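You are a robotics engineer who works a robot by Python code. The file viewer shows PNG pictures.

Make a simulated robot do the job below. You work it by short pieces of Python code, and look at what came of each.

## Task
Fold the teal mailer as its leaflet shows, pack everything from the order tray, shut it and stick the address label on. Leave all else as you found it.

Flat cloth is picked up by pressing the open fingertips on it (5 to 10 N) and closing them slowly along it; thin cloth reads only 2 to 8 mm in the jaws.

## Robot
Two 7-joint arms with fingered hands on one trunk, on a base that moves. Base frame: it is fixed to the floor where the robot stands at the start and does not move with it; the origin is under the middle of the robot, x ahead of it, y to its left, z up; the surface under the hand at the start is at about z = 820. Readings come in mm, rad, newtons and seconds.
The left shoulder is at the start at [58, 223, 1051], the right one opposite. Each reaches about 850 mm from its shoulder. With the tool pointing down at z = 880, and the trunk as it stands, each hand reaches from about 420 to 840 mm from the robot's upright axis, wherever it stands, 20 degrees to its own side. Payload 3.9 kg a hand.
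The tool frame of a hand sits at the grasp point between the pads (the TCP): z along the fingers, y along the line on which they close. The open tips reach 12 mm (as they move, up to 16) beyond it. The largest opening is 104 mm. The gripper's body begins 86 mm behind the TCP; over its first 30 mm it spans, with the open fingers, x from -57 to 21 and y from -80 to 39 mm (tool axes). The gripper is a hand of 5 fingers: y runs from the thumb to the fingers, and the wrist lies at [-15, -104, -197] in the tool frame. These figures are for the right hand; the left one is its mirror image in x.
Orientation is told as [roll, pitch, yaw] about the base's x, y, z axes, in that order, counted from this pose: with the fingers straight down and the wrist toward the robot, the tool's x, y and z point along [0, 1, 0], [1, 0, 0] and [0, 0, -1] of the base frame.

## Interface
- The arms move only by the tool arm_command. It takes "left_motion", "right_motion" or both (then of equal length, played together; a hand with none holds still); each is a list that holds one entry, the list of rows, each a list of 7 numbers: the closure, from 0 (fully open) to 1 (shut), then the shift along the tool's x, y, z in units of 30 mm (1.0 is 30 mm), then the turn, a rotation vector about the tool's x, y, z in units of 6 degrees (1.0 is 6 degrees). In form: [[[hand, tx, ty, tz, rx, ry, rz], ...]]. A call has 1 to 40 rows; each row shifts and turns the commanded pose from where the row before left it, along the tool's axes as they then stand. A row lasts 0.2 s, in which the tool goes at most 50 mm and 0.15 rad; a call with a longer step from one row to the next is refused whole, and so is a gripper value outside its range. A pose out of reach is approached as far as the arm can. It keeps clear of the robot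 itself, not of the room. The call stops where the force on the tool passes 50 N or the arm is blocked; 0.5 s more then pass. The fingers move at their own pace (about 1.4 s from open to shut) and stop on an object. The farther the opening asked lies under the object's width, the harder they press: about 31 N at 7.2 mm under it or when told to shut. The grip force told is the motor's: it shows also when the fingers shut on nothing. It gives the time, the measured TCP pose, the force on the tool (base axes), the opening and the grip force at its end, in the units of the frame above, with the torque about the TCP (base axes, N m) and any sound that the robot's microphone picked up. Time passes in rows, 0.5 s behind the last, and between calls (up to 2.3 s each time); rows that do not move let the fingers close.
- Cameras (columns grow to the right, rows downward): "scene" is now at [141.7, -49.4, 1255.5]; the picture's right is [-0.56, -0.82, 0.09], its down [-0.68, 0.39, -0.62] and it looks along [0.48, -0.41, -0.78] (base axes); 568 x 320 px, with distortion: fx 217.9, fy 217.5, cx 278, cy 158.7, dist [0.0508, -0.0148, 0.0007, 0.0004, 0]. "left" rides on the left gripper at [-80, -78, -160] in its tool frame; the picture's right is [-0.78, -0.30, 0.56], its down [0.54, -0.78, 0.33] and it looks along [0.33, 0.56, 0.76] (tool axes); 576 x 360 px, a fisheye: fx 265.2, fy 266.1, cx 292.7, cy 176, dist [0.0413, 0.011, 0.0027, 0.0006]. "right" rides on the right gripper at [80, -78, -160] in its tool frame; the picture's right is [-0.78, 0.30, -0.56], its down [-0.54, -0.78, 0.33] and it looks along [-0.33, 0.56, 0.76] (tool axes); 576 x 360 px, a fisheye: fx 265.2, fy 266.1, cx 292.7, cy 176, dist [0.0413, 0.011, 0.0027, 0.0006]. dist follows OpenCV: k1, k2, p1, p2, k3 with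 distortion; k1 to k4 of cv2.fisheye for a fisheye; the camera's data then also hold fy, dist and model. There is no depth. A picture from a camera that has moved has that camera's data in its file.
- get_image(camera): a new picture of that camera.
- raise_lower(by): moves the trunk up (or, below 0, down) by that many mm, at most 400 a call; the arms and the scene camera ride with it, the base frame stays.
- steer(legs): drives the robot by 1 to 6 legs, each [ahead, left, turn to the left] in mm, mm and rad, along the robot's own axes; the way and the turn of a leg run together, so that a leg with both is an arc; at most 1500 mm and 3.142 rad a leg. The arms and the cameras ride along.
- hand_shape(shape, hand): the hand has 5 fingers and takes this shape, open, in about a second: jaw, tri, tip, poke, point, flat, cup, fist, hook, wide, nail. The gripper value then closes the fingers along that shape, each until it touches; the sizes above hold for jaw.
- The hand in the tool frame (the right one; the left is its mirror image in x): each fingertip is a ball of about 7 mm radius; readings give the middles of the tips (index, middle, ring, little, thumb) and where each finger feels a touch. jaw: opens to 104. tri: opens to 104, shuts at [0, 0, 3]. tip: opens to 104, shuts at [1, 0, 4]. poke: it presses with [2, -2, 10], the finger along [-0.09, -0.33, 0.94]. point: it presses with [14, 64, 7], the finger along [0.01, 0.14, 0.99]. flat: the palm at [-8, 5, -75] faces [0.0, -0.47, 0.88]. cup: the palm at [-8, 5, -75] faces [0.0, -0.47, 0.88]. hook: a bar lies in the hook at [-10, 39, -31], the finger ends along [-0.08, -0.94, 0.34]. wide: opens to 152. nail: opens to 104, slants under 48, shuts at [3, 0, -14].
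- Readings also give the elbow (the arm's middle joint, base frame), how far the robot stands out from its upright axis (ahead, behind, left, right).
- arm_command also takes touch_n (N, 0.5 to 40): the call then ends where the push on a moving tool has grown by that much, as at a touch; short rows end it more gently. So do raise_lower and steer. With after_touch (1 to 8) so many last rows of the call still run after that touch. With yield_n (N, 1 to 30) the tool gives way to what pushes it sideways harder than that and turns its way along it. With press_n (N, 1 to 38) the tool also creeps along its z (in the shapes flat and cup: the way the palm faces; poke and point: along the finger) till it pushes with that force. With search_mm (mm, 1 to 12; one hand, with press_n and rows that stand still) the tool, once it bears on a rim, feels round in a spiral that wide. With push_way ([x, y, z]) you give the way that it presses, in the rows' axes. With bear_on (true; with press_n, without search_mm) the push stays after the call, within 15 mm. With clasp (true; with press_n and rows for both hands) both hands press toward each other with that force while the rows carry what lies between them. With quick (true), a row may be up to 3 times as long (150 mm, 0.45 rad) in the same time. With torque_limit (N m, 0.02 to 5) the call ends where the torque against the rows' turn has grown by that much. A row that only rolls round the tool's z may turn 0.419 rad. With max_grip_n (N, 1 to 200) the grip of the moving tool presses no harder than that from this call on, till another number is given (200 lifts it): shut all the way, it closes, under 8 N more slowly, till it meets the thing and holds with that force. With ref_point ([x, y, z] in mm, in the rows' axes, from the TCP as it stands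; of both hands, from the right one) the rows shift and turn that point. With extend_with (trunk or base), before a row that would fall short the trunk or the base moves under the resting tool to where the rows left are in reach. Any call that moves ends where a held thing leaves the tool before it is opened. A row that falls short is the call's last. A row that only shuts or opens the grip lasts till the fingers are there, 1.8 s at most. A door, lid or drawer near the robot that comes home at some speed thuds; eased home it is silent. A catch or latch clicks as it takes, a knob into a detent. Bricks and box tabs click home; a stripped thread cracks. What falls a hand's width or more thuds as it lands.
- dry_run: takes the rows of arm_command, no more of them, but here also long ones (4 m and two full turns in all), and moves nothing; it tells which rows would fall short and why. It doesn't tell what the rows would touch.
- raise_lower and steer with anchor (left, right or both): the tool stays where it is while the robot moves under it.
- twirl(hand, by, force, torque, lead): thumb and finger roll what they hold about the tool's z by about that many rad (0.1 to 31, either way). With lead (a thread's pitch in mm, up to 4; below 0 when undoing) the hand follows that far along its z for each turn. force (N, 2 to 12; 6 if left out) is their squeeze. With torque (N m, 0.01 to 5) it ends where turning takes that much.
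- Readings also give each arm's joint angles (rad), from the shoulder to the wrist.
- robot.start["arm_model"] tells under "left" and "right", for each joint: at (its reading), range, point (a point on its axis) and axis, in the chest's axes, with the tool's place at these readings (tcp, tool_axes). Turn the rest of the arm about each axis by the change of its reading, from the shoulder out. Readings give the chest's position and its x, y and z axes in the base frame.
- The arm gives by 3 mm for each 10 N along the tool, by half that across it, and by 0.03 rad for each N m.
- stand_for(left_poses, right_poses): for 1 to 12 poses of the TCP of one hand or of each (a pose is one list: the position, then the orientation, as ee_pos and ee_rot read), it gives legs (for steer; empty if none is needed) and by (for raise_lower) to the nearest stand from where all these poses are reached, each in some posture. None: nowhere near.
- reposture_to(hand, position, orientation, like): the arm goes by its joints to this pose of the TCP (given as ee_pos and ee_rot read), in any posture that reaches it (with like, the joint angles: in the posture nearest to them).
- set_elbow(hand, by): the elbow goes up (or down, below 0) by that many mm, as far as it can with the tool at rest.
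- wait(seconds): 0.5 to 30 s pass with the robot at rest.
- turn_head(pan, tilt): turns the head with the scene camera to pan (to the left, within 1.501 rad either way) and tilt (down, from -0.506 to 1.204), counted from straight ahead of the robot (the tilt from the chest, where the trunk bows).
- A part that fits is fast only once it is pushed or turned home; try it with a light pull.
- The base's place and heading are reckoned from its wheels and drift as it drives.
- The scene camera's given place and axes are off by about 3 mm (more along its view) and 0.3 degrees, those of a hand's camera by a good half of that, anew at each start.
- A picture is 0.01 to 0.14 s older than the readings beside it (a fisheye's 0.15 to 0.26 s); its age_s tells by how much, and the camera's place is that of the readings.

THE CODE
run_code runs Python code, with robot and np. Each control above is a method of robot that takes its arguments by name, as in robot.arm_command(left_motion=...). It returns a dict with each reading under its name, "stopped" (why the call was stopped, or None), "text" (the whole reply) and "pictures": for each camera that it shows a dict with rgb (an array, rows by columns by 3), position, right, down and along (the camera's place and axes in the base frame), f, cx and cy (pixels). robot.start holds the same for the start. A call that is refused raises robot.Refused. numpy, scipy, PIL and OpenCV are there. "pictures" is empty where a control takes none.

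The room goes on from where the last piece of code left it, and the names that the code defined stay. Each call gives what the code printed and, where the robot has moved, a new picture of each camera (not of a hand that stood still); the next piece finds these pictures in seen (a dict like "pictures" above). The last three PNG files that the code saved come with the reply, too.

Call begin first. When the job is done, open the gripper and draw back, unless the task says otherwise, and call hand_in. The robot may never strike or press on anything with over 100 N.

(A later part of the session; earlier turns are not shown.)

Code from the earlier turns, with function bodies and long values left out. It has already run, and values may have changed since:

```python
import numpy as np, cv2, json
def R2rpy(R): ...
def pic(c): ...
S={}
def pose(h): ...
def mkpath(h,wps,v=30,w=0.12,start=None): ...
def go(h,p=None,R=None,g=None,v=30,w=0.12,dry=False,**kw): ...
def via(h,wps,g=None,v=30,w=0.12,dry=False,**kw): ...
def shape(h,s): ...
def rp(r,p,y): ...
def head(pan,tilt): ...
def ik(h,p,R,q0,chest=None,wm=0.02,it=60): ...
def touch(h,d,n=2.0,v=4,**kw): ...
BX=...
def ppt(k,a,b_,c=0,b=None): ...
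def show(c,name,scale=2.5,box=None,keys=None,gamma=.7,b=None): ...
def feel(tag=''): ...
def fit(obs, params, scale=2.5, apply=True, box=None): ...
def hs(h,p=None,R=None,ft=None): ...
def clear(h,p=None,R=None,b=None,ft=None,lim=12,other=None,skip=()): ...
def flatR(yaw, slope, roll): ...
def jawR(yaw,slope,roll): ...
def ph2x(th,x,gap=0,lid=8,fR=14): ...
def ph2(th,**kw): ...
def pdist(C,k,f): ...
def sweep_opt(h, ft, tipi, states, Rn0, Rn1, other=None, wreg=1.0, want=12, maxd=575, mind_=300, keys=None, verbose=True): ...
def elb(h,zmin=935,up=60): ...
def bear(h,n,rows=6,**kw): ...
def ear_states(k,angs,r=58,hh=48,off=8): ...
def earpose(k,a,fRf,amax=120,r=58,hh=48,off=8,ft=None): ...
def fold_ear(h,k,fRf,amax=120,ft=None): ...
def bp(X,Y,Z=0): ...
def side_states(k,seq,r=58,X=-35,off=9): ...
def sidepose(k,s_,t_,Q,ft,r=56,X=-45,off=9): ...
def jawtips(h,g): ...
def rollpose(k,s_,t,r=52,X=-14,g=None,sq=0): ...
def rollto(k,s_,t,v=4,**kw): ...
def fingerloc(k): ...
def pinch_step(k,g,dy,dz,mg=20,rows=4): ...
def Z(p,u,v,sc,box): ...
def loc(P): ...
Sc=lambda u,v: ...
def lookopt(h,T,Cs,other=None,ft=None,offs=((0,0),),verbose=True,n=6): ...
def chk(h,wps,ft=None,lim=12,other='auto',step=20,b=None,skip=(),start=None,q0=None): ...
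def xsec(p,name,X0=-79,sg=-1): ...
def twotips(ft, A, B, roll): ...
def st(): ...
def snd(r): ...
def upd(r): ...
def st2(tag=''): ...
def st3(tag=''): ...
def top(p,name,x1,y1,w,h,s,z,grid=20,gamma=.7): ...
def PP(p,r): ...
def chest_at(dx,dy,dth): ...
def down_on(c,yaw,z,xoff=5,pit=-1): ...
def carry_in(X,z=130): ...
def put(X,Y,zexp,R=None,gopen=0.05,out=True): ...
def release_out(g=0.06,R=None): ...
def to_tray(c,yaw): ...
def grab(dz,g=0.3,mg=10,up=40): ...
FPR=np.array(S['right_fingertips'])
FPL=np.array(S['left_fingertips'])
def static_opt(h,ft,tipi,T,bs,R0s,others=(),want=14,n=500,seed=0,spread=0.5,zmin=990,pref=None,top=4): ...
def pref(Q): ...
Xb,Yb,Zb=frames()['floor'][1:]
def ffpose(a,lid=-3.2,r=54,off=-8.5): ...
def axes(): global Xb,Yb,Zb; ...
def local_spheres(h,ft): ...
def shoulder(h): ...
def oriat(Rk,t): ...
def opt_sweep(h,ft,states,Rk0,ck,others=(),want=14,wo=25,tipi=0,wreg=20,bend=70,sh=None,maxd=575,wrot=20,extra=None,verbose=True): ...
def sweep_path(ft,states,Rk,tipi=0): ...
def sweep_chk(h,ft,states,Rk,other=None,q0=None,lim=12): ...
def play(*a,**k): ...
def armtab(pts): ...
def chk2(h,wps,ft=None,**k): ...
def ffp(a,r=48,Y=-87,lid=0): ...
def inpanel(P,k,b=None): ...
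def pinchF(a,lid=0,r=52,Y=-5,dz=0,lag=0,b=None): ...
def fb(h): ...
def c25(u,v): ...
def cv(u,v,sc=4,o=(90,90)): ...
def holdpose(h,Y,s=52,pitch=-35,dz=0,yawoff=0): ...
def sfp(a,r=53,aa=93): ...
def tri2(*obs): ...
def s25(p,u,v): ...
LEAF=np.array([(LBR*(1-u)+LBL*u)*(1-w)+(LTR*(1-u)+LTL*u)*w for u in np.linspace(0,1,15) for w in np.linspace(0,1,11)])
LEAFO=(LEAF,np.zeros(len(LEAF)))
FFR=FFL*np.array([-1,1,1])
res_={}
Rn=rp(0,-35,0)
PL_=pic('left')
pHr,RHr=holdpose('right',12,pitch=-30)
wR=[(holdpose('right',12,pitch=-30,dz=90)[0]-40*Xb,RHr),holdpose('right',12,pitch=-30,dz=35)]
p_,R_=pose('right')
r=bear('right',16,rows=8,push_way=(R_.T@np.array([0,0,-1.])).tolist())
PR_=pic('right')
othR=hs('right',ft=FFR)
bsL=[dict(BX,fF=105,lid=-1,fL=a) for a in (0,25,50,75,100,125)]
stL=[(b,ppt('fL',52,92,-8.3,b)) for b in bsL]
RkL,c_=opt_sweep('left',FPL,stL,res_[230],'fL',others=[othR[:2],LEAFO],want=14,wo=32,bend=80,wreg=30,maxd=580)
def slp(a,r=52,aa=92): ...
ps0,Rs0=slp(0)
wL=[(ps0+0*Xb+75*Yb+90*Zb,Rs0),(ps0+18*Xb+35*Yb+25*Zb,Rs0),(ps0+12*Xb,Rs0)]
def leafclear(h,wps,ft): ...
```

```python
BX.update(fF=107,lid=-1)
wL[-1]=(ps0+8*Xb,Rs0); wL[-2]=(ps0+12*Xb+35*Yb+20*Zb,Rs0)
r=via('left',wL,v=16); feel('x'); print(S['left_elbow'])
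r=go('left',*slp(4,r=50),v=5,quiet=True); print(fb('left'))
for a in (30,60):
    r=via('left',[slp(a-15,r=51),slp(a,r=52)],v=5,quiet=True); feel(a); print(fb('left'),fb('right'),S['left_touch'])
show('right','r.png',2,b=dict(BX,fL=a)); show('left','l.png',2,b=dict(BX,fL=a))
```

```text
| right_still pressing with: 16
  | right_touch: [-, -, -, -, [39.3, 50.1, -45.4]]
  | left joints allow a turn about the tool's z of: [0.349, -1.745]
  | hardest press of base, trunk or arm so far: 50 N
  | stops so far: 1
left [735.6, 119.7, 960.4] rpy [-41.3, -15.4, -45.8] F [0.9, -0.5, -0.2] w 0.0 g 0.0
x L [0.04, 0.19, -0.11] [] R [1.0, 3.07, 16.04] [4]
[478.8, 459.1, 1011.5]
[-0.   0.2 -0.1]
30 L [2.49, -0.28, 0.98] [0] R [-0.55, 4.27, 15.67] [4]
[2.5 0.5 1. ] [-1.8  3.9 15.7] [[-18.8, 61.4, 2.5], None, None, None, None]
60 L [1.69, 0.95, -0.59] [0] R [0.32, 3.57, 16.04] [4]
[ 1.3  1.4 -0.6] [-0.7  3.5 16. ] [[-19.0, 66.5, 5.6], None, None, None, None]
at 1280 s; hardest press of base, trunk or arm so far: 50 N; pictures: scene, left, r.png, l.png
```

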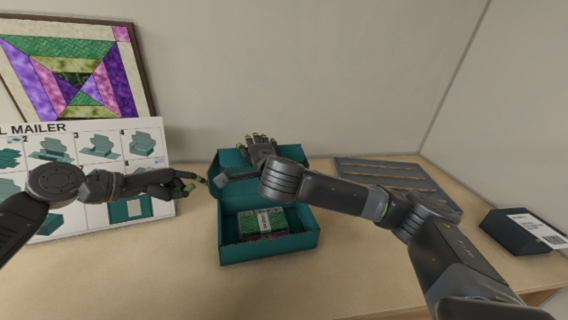

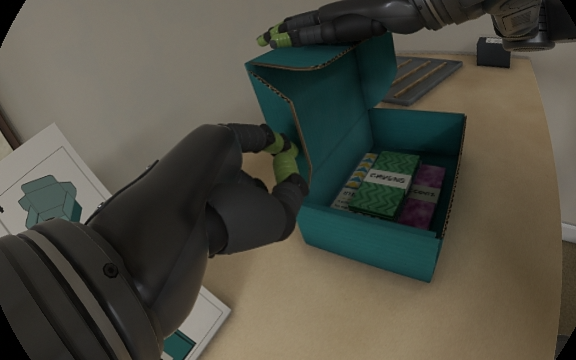

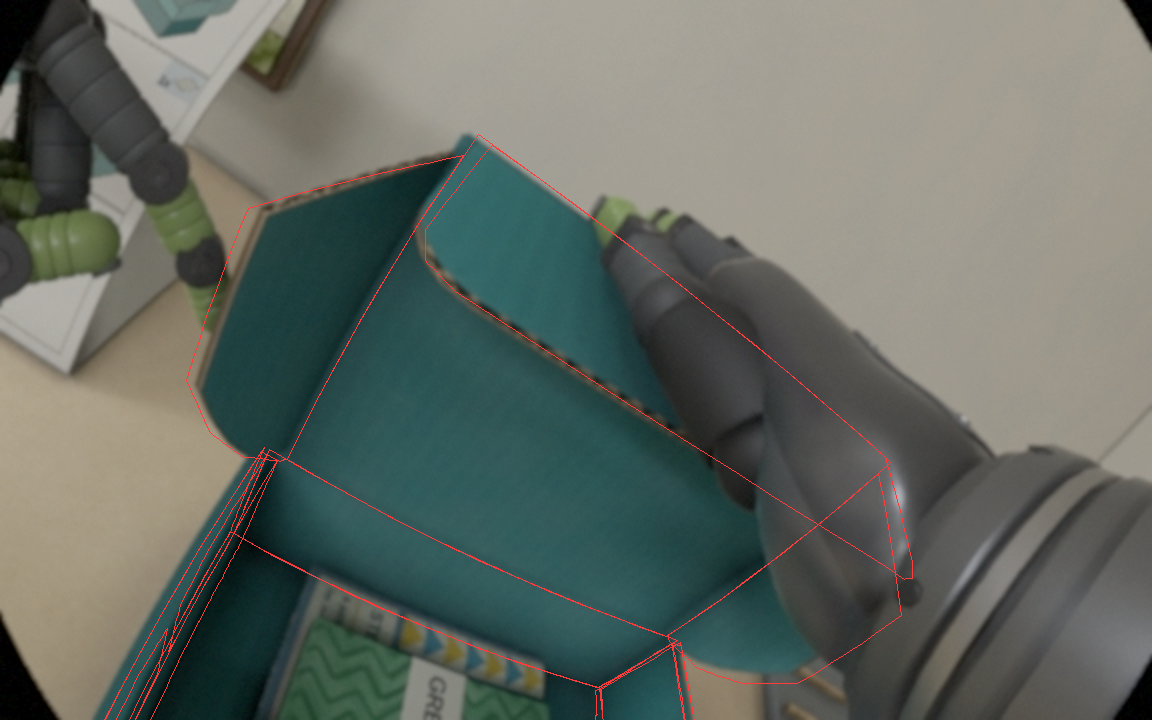

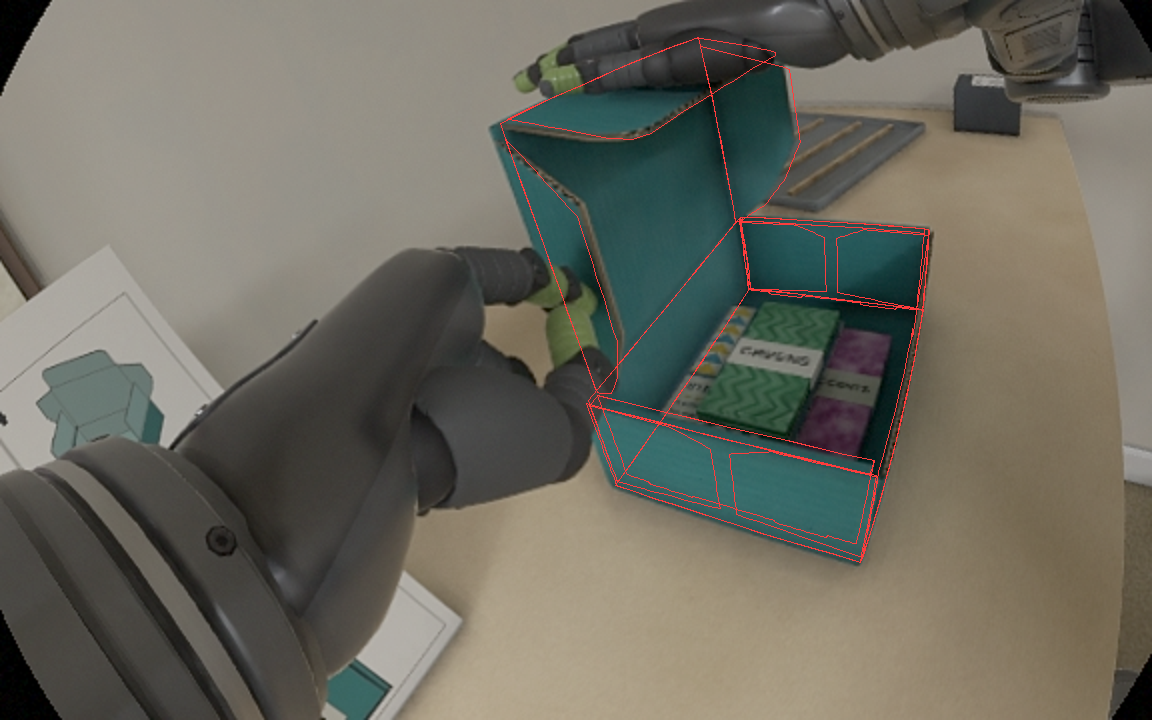

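```python
r=via('left',[slp(73),slp(86)],v=5,quiet=True)
for k in range(5):
    upd(robot.wait(seconds=5)); print(k,fb('left'))
show('right','r0.png',2,b=dict(BX,fL=92))
r=via('left',[slp(70),slp(55),slp(40)],v=6,quiet=True); feel('rel')
show('right','r.png',2,b=dict(BX,fL=55))
```

```text
0 [0.1 1.3 0.2]
1 [ 0.   1.  -0.1]
2 [-0.   0.9  0.1]
3 [ 0.1  0.9 -0.1]
4 [-0.1  0.9  0. ]
rel L [-0.19, 0.14, 0.48] [] R [1.26, 3.35, 15.02] [4]
at 1310 s; hardest press of base, trunk or arm so far: 50 N; pictures: scene, left, r0.png, r.png
```

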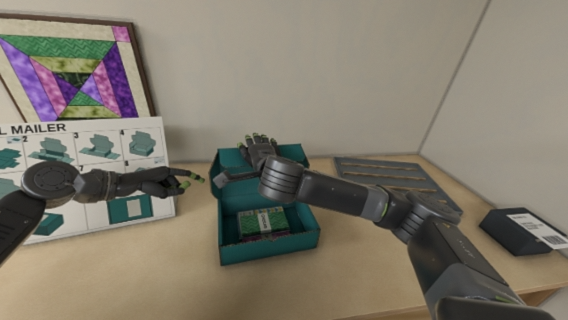

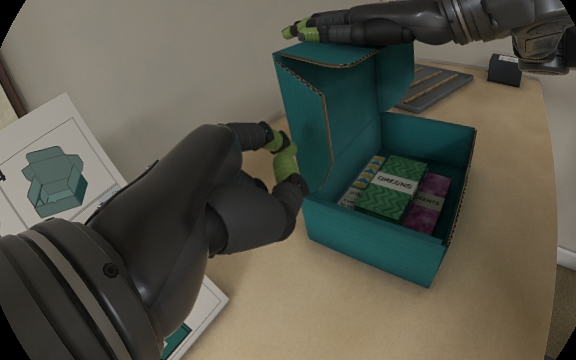

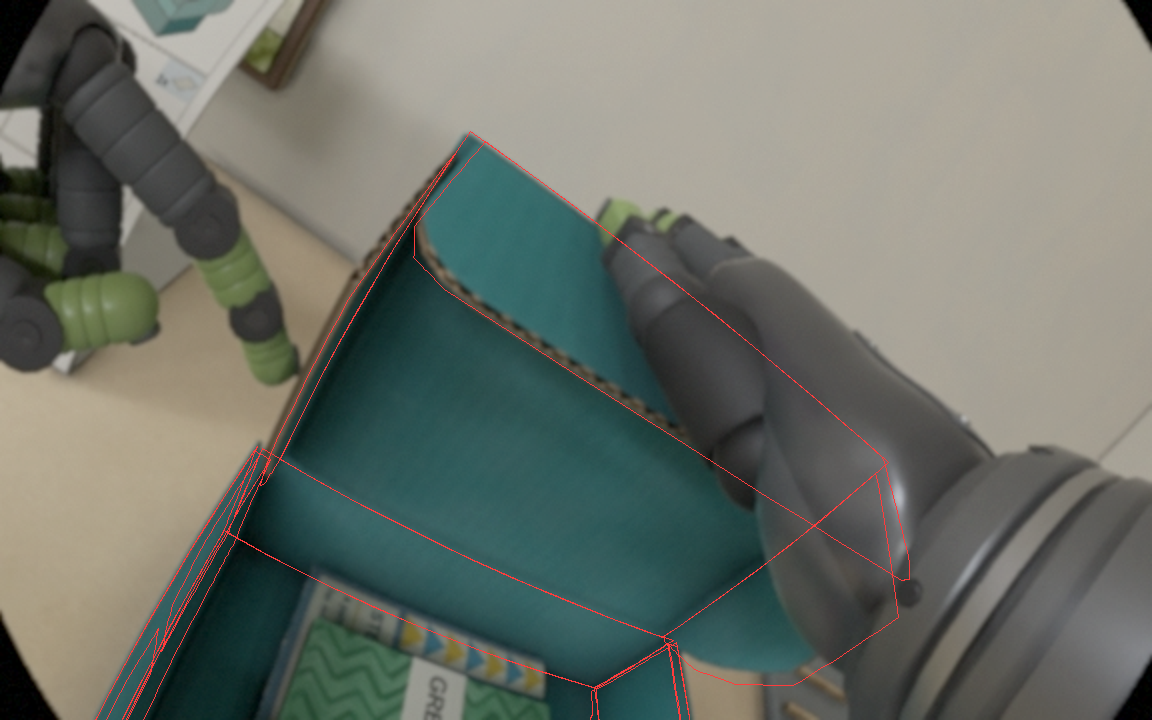

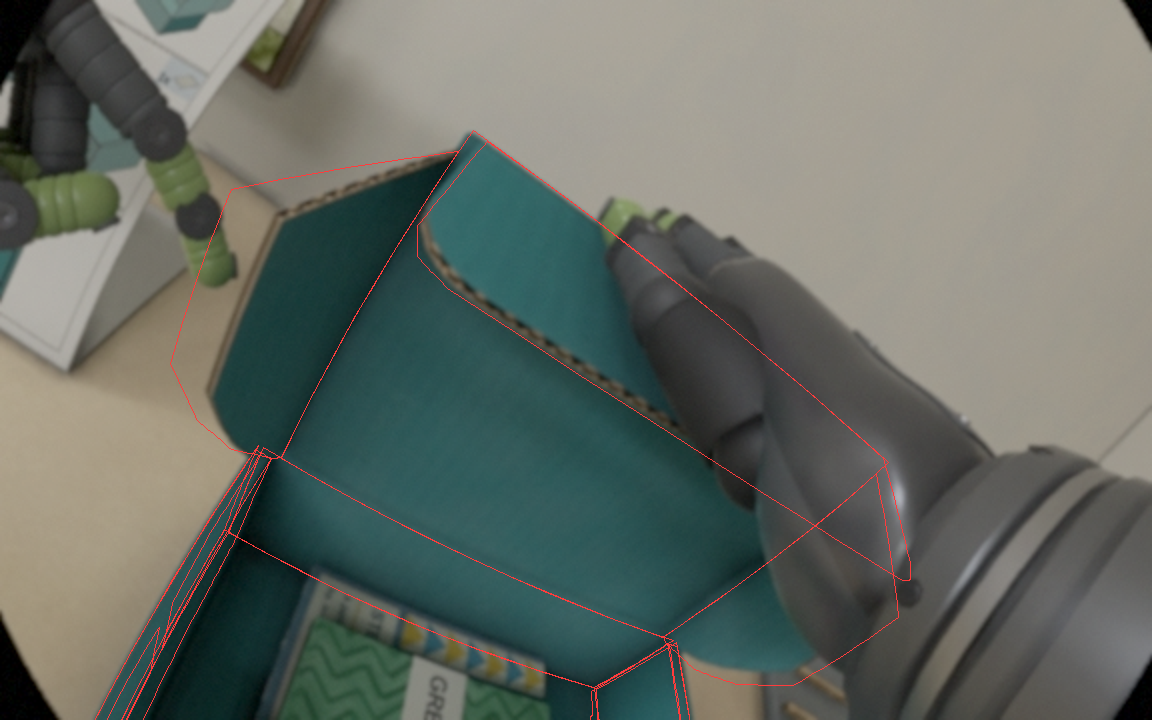

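```python
r=via('left',[slp(55),slp(70),slp(85),slp(100),slp(110,aa=90),slp(118,aa=89)],v=6,quiet=True); feel(118); print(fb('left'),S['left_touch'])
show('right','r0.png',2,b=dict(BX,fL=122))
r=via('left',[slp(105,aa=91),slp(90),slp(75),slp(58)],v=6,quiet=True); feel('rel')
show('right','r.png',2,b=dict(BX,fL=86))
```

```text
118 L [0.19, 1.4, -0.39] [0] R [0.94, 2.09, 15.41] [4]
[-0.2  1.4 -0.4] [[-16.3, 69.3, 5.3], None, None, None, None]
rel L [-0.09, 0.07, 0.05] [] R [0.55, 1.89, 15.46] [4]
at 1317 s; hardest press of base, trunk or arm so far: 50 N; pictures: scene, left, r0.png, r.png
```

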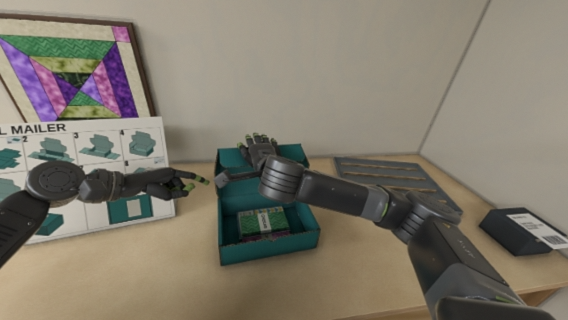

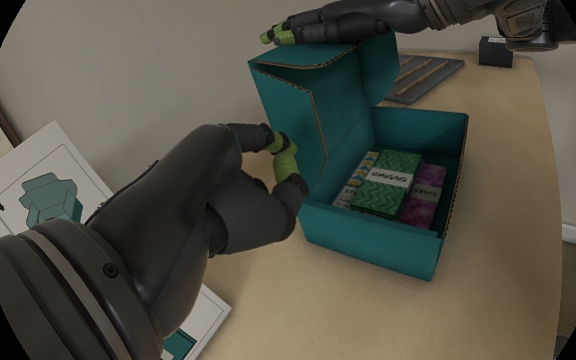

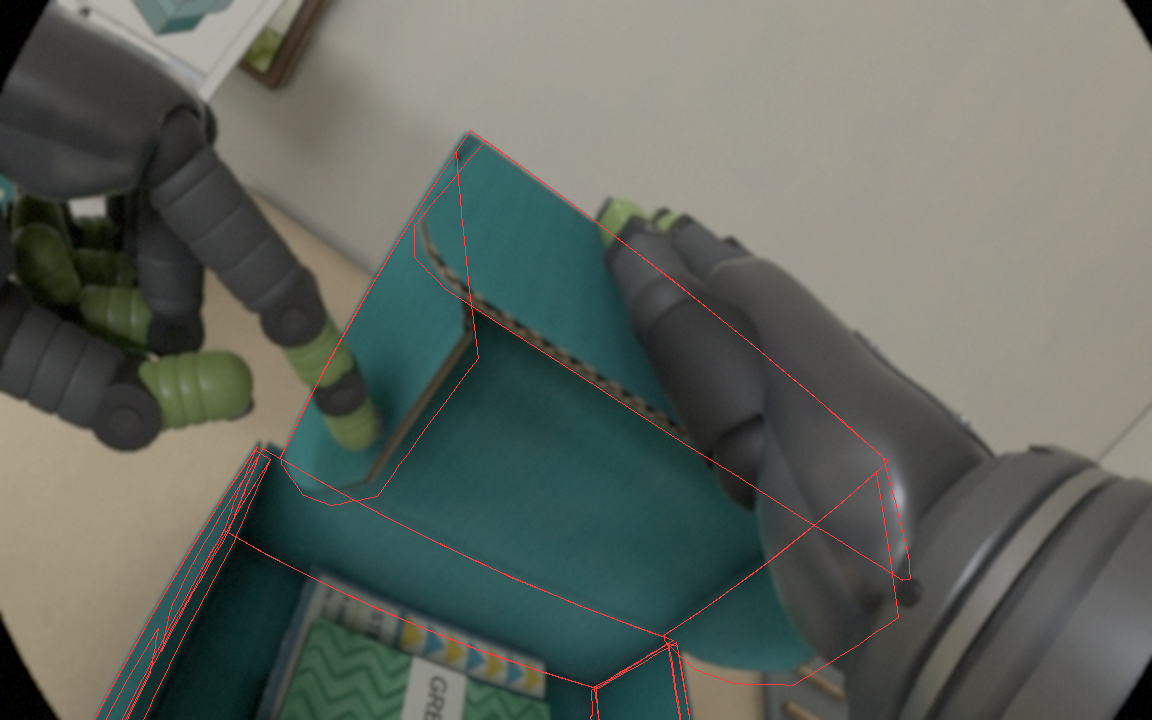

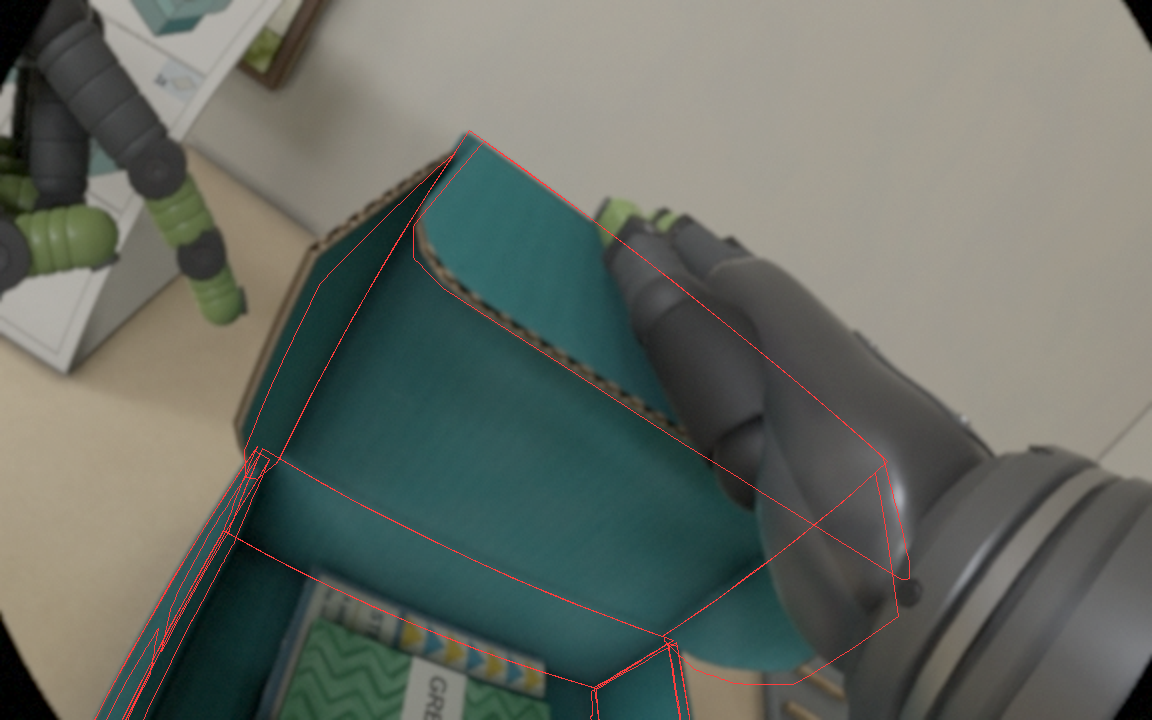

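```python
r=via('left',[slp(72),slp(88),slp(103),slp(115,aa=90),slp(125,aa=88)],v=6,quiet=True); feel(125); print(fb('left'),S['left_touch'])
r=via('left',[slp(110,aa=91),slp(95),slp(78),slp(58)],v=6,quiet=True); feel('rel')
show('right','r.png',2,b=dict(BX,fL=87)); show('left','l.png',3,box=(220,0,500,300),b=dict(BX,fL=87))
```

```text
125 L [-0.26, 1.54, -0.94] [0] R [1.75, 3.12, 15.42] [4]
[-0.7  1.4 -0.9] [[-9.6, 69.0, 5.0], None, None, None, None]
rel L [-0.1, -0.02, 0.03] [] R [0.83, 1.58, 15.29] [4]
at 1324 s; hardest press of base, trunk or arm so far: 50 N; pictures: scene, r.png, l.png
```

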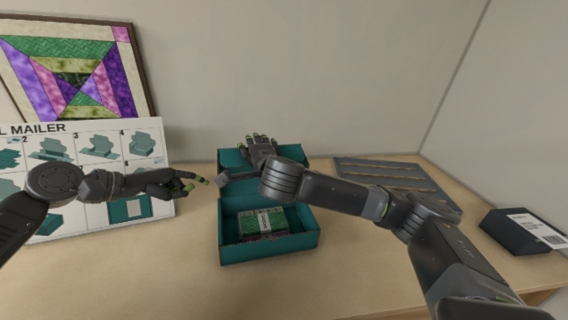

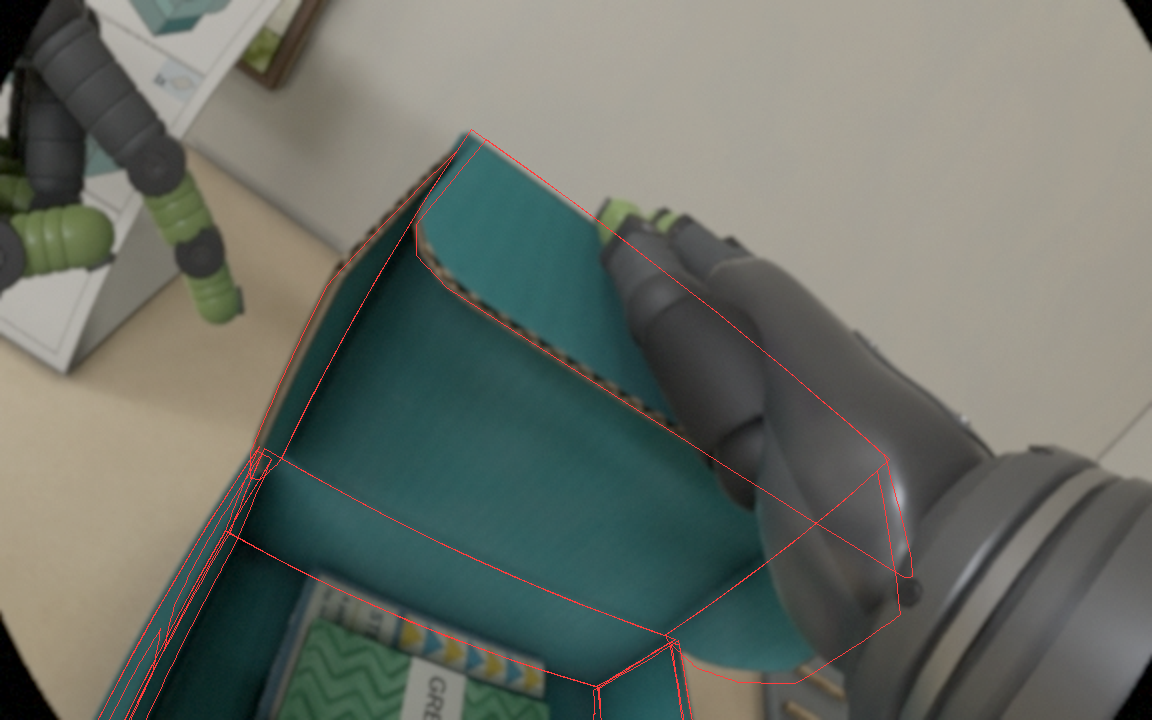

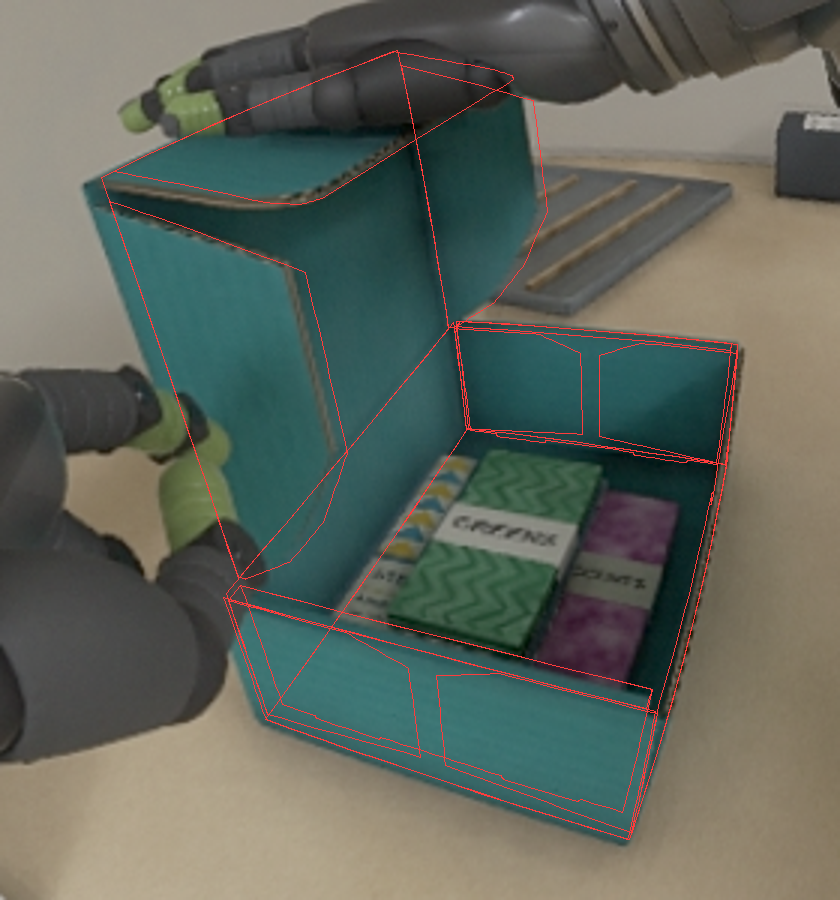

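```python
BX.update(fL=88)
pl,Rl=pose('left')
r=go('left',pl+45*Yb-45*Xb+40*Zb,Rl,v=15,quiet=True)
pr,Rq=pose('right')
r=go('right',pr+np.array([0,0,22.]),Rq,v=4,quiet=True); feel('up')
r=go('right',pr+np.array([0,0,85.]),Rq,v=10,quiet=True)
PL_=pic('left'); PR_=pic('right')
show(PL_,'l.png',4,box=(250,10,520,290),b=dict(BX,fF=101)); show(PR_,'r.png',3,box=(80,60,420,360),b=dict(BX,fF=101))
```

```text
up L [0.37, 0.12, -0.17] [] R [-0.17, -0.3, 0.06] []
at 1330 s; hardest press of base, trunk or arm so far: 50 N; pictures: scene, right, left, l.png, r.png
```

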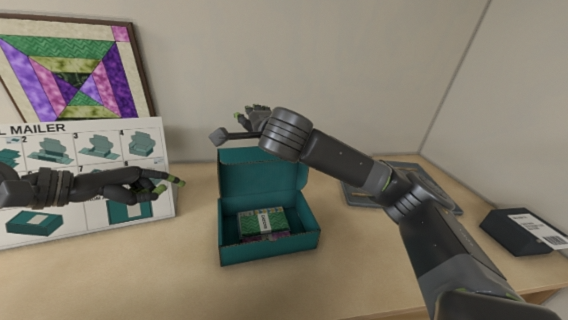

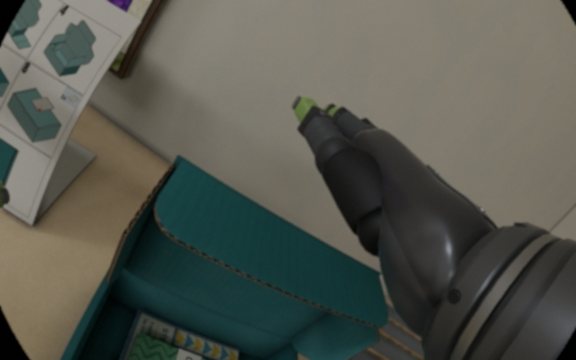

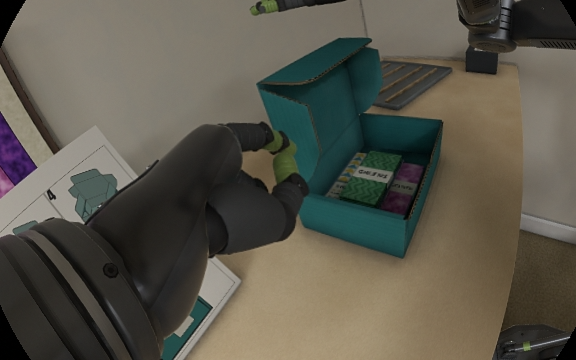

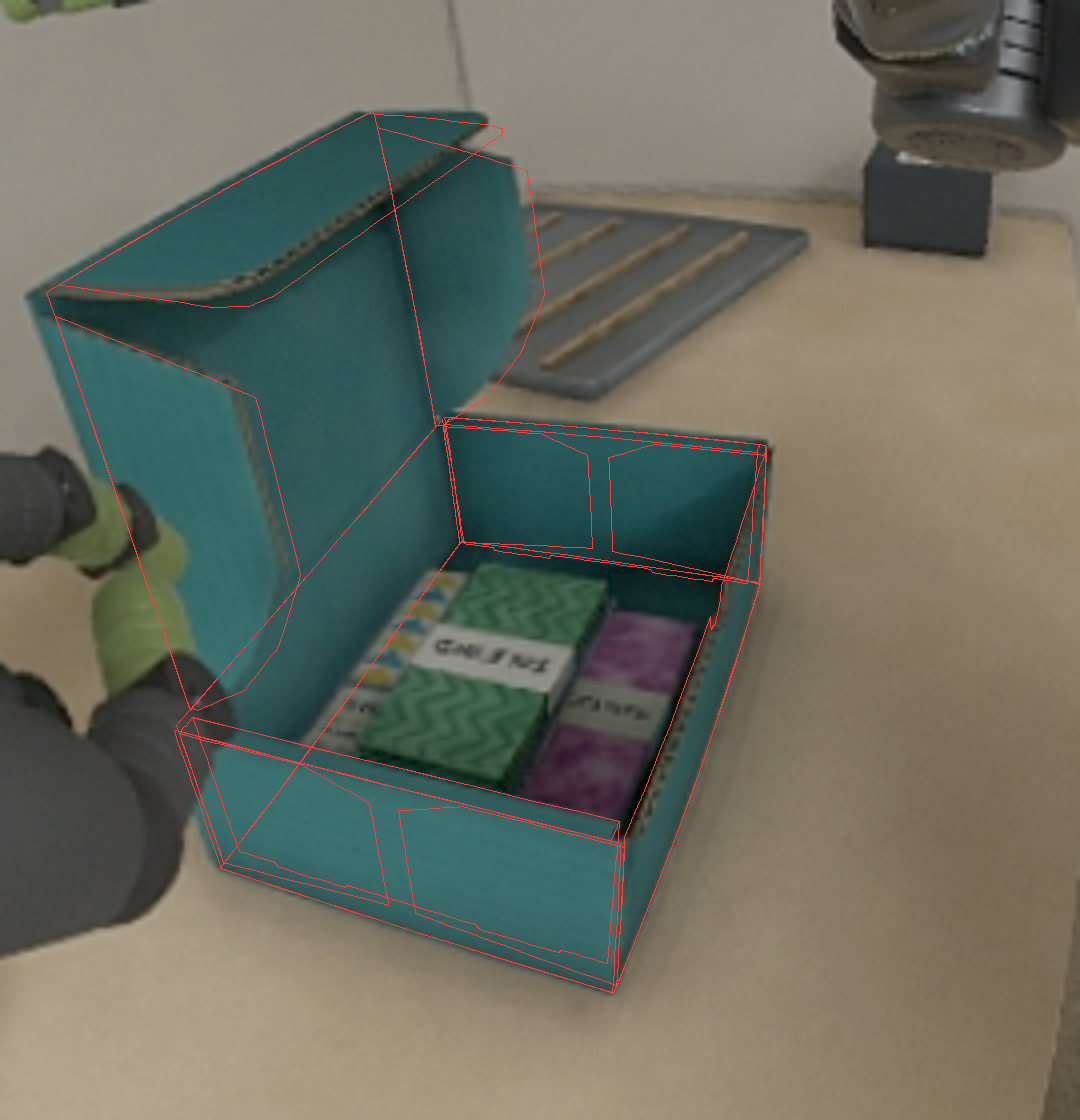

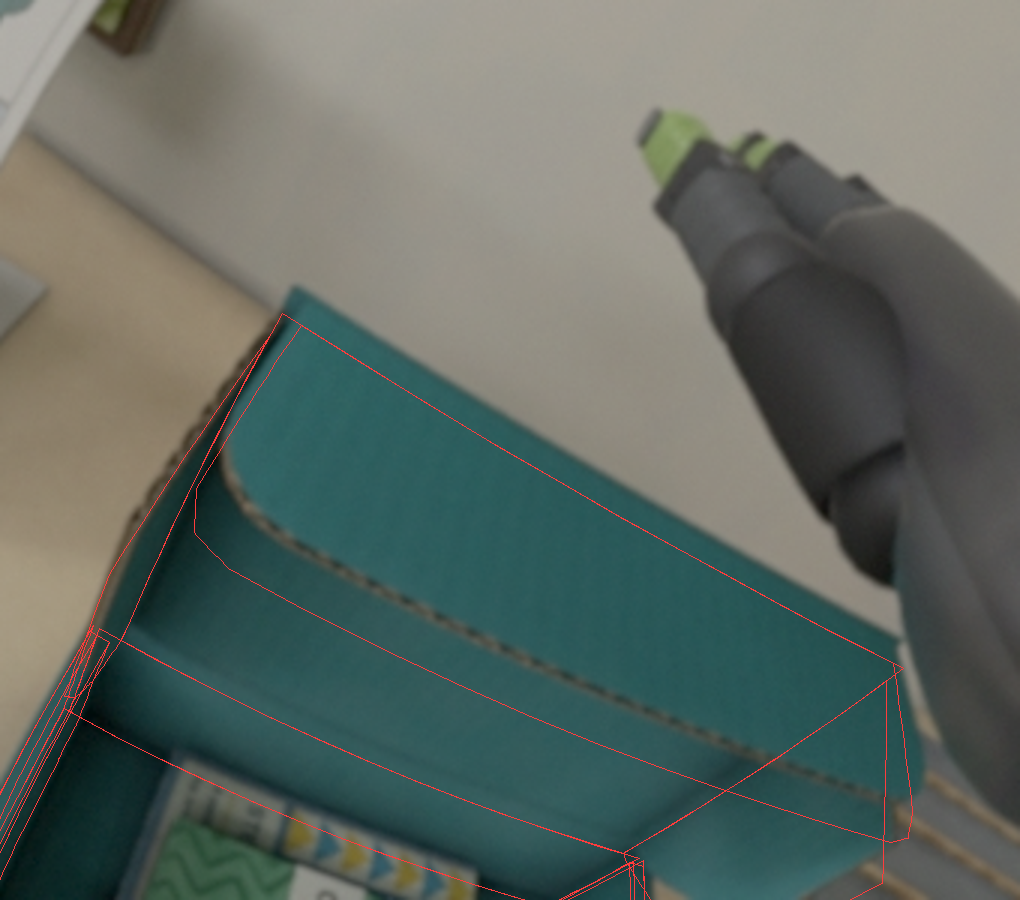

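```python
bl=(250,10,520,290); br=(80,60,420,360)
def cvb(pts,sc,box): return [((u/sc+box[0])*2,(v/sc+box[1])*2) for u,v in pts]
L_=lambda *p: cvb(p,4,bl); R_c=lambda *p: cvb(p,3,br)
obs=[(PL_,'lid',(162,114.5),L_((30,296))),(PL_,'lid',(162,-114.5),L_((362,114))),(PL_,'fL',(66,128),L_((234,382))),(PL_,'fL',(66,70),L_((282,575))),(PL_,'fR',(66,128),L_((513,160))),(PL_,'fR',(66,70),L_((532,290))),
(PL_,'fF',((67,-96),(67,96)),L_((300,254),(380,203),(450,152))),(PL_,'F',(76,123.5),L_((628,840))),(PL_,'F',(76,-123.5),L_((768,444))),(PL_,'floor',(-82.5,126),L_((613,993))),(PL_,'floor',(82.5,126),L_((218,868))),(PL_,'lid',(0,-114.5),L_((438,422))),
(PR_,'lid',(162,114.5),R_c((294,288))),(PR_,'lid',((162,114.5),(162,-114.5)),R_c((600,468),(850,612))),(PR_,'fF',((67,-96),(67,96)),R_c((350,572),(550,668),(800,770))),(PR_,'fL',(66,128),R_c((135,520)))]
fit(obs,['x','y','yaw','lid','fF','fR','fL'],scale=2); axes(); yb=BX['yaw']
upd(robot.wait(seconds=30))
PL2=pic('left'); show(PL2,'l.png',4,box=bl); show('right','r.png',3,box=br)
```

```text
{'x': 624.9, 'y': -59.1, 'yaw': -17.1, 'lid': -5.5, 'fF': 103.2, 'fR': 86.0, 'fL': 87.3} res px [-3.0, 0.1, -3.0, 0.1, -3.8, 0.1, -0.6, -3.6, -2.2, 0.1, 0.1, -1.7, -1.6, -2.1, -1.0, -0.8, -0.5, -0.4, 0.9, 0.2, -0.0, 0.6, -0.0, -0.6, 1.2, 1.4, 1.6, -3.1, -2.3, 0.7, 1.5, 1.4, -1.0, 2.3]
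at 1360 s; hardest press of base, trunk or arm so far: 50 N; pictures: scene, l.png, r.png
```

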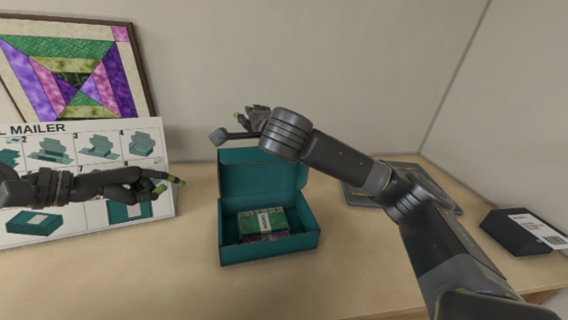

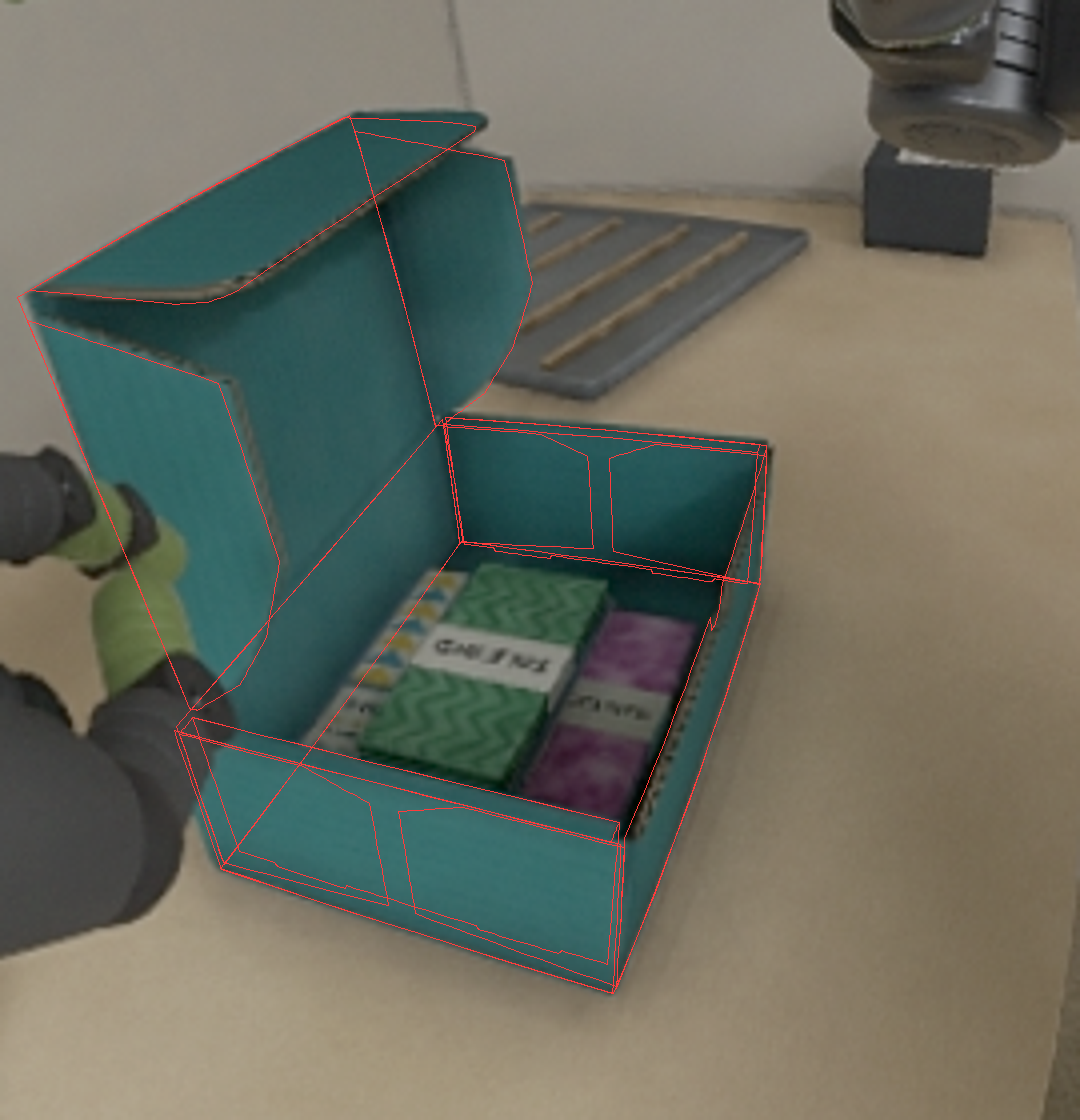

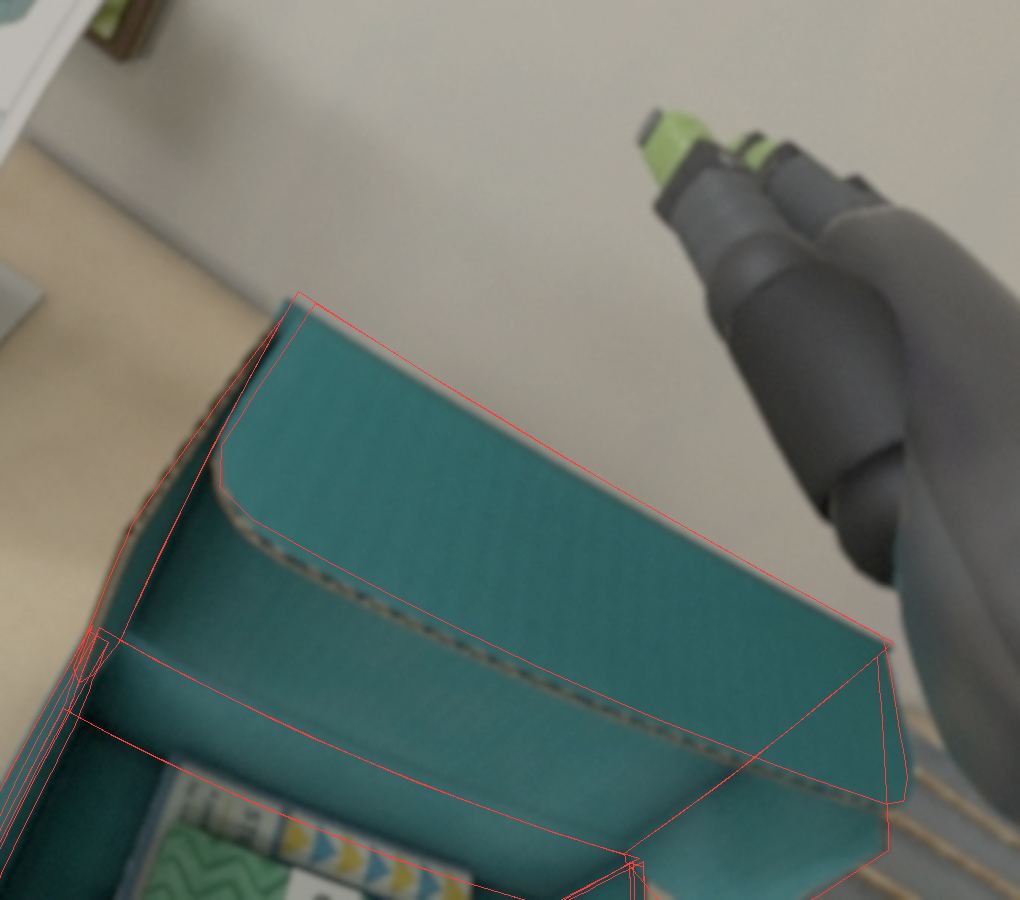

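```python
BX.update(lid=-3.8,fF=101.5); axes()
JR=jawtips('right',0.6)
pp,Rp_=pinchF(101.5,lid=-3.8,r=50,Y=0,lag=14)
wR=[(pp-70*Xb+130*Zb-30*Yb,rp(0,-45,yb)),(pp-70*Xb+40*Zb-10*Yb,rp(0,-72,yb)),(pp-45*Rp_[:,2],Rp_)]
print(np.degrees(R2rpy(Rp_)))
chk2('right',wR,JR,lim=12)
q_=np.array(S['right_joint angles'])
for p_,R_ in mkpath('right',wR,v=20,w=0.15): q_,e_,mg_,pts_=ik('right',p_,R_,q_,it=25)
for a,lg in ((101.5,14),(85,16),(70,18),(55,18)):
    p_,R_=pinchF(a,-3.8,r=50,Y=0,lag=lg); q_,e_,mg_,pts_=ik('right',p_,R_,q_,it=60)
    print(a,p_.round(),'ik %.0f mg %.2f'%(e_,mg_),pts_[3].round(),'tab %.0f'%armtab(pts_),q_.round(1),clear('right',p_,R_,dict(BX,fF=a),jawtips('right',0.95),30,hs('left',ft=FPL),('fF',)))
```

```text
[-1.43124961e-14 -8.37000000e+01 -1.71294749e+01]
   8 [ 589.  -75. 1165.] ik 8 
   9 [ 590.  -71. 1147.] ik 49 
   10 [ 591.  -68. 1129.] ik 73 
   11 [ 592.  -64. 1111.] ik 74 
   12 [ 593.  -60. 1093.] ik 51 
   13 [ 602.  -59. 1081.] ik 7 
n 16 ik worst 73.6 margin 0.01 elbow zmin 989 end elbow [ 305. -292.  989.]
   arm-table clearance min 105
101.5 [ 663.  -71. 1053.] ik 0 mg 0.30 [ 300. -281.  960.] tab 87 [ 0.8  1.  -1.   2.2 -1.  -1.4  1.6] 
85 [ 664.  -71. 1068.] ik 0 mg 0.16 [ 313. -275.  962.] tab 91 [ 0.8  1.  -0.8  2.3 -0.5 -1.4  1.3] 
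70 [ 668.  -72. 1082.] ik 0 mg 0.19 [ 349. -266.  989.] tab 118 [ 1.   0.9 -0.7  2.3  0.  -1.6  1.1] 
55 [ 675.  -75. 1093.] ik 0 mg 0.34 [ 368. -273. 1059.] tab 188 [ 1.4  1.  -0.9  2.2  0.5 -1.7  1.1]
at 1360 s; hardest press of base, trunk or arm so far: 50 N; pictures: none, as the robot has not moved
```

```python
pl,Rl=pose('left')
wL=[(pl+np.array([-50,50,70.]),Rl),(np.array([590,270,1130.]),rp(0,-40,yb))]
chk2('left',wL,FPL,lim=25); print(leafclear('left',wL,FPL))
r=via('left',wL,v=25,quiet=True)
pr,Rq=pose('right'); r=go('right',pr+np.array([0,-20,15.]),Rq,v=20,quiet=True)
r=robot.steer(legs=[[-79,-224,0]]); upd(r); print(r['stopped'],S['robot x, y, heading'])
head(-0.15,0.4)
shape('right','point'); shape('left','tri')
Robs=rp(26,-37,33)
chk2('right',[(np.array([650,-280,1120.]),Robs)],FPR,lim=25)
r=go('right',np.array([650,-280,1120.]),Robs,v=25)
PL_=pic('left'); PR_=pic('right')
show(PL_,'l.png',2.5); show(PR_,'r.png',4,box=(90,90,300,345))
```

```text
n 13 ik worst 0.0 margin 0.13 elbow zmin 1010 end elbow [ 424.  632. 1121.]
   arm-table clearance min 182
195
None [44.5, -22.5, 0.01]
n 8 ik worst 0.0 margin 0.45 elbow zmin 1036 end elbow [ 291. -495. 1036.]
   arm-table clearance min 166
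  | right joints allow a turn about the tool's z of: [2.967, -1.047]
  | hardest press of base, trunk or arm so far: 50 N
  | stops so far: 1
right [649.9, -279.8, 1121.3] rpy [26.2, -36.9, 33.3] F [0.1, -0.5, -0.3] w 96.1 g 0.1
at 1373 s; hardest press of base, trunk or arm so far: 50 N; pictures: scene, right, left, l.png, r.png
```

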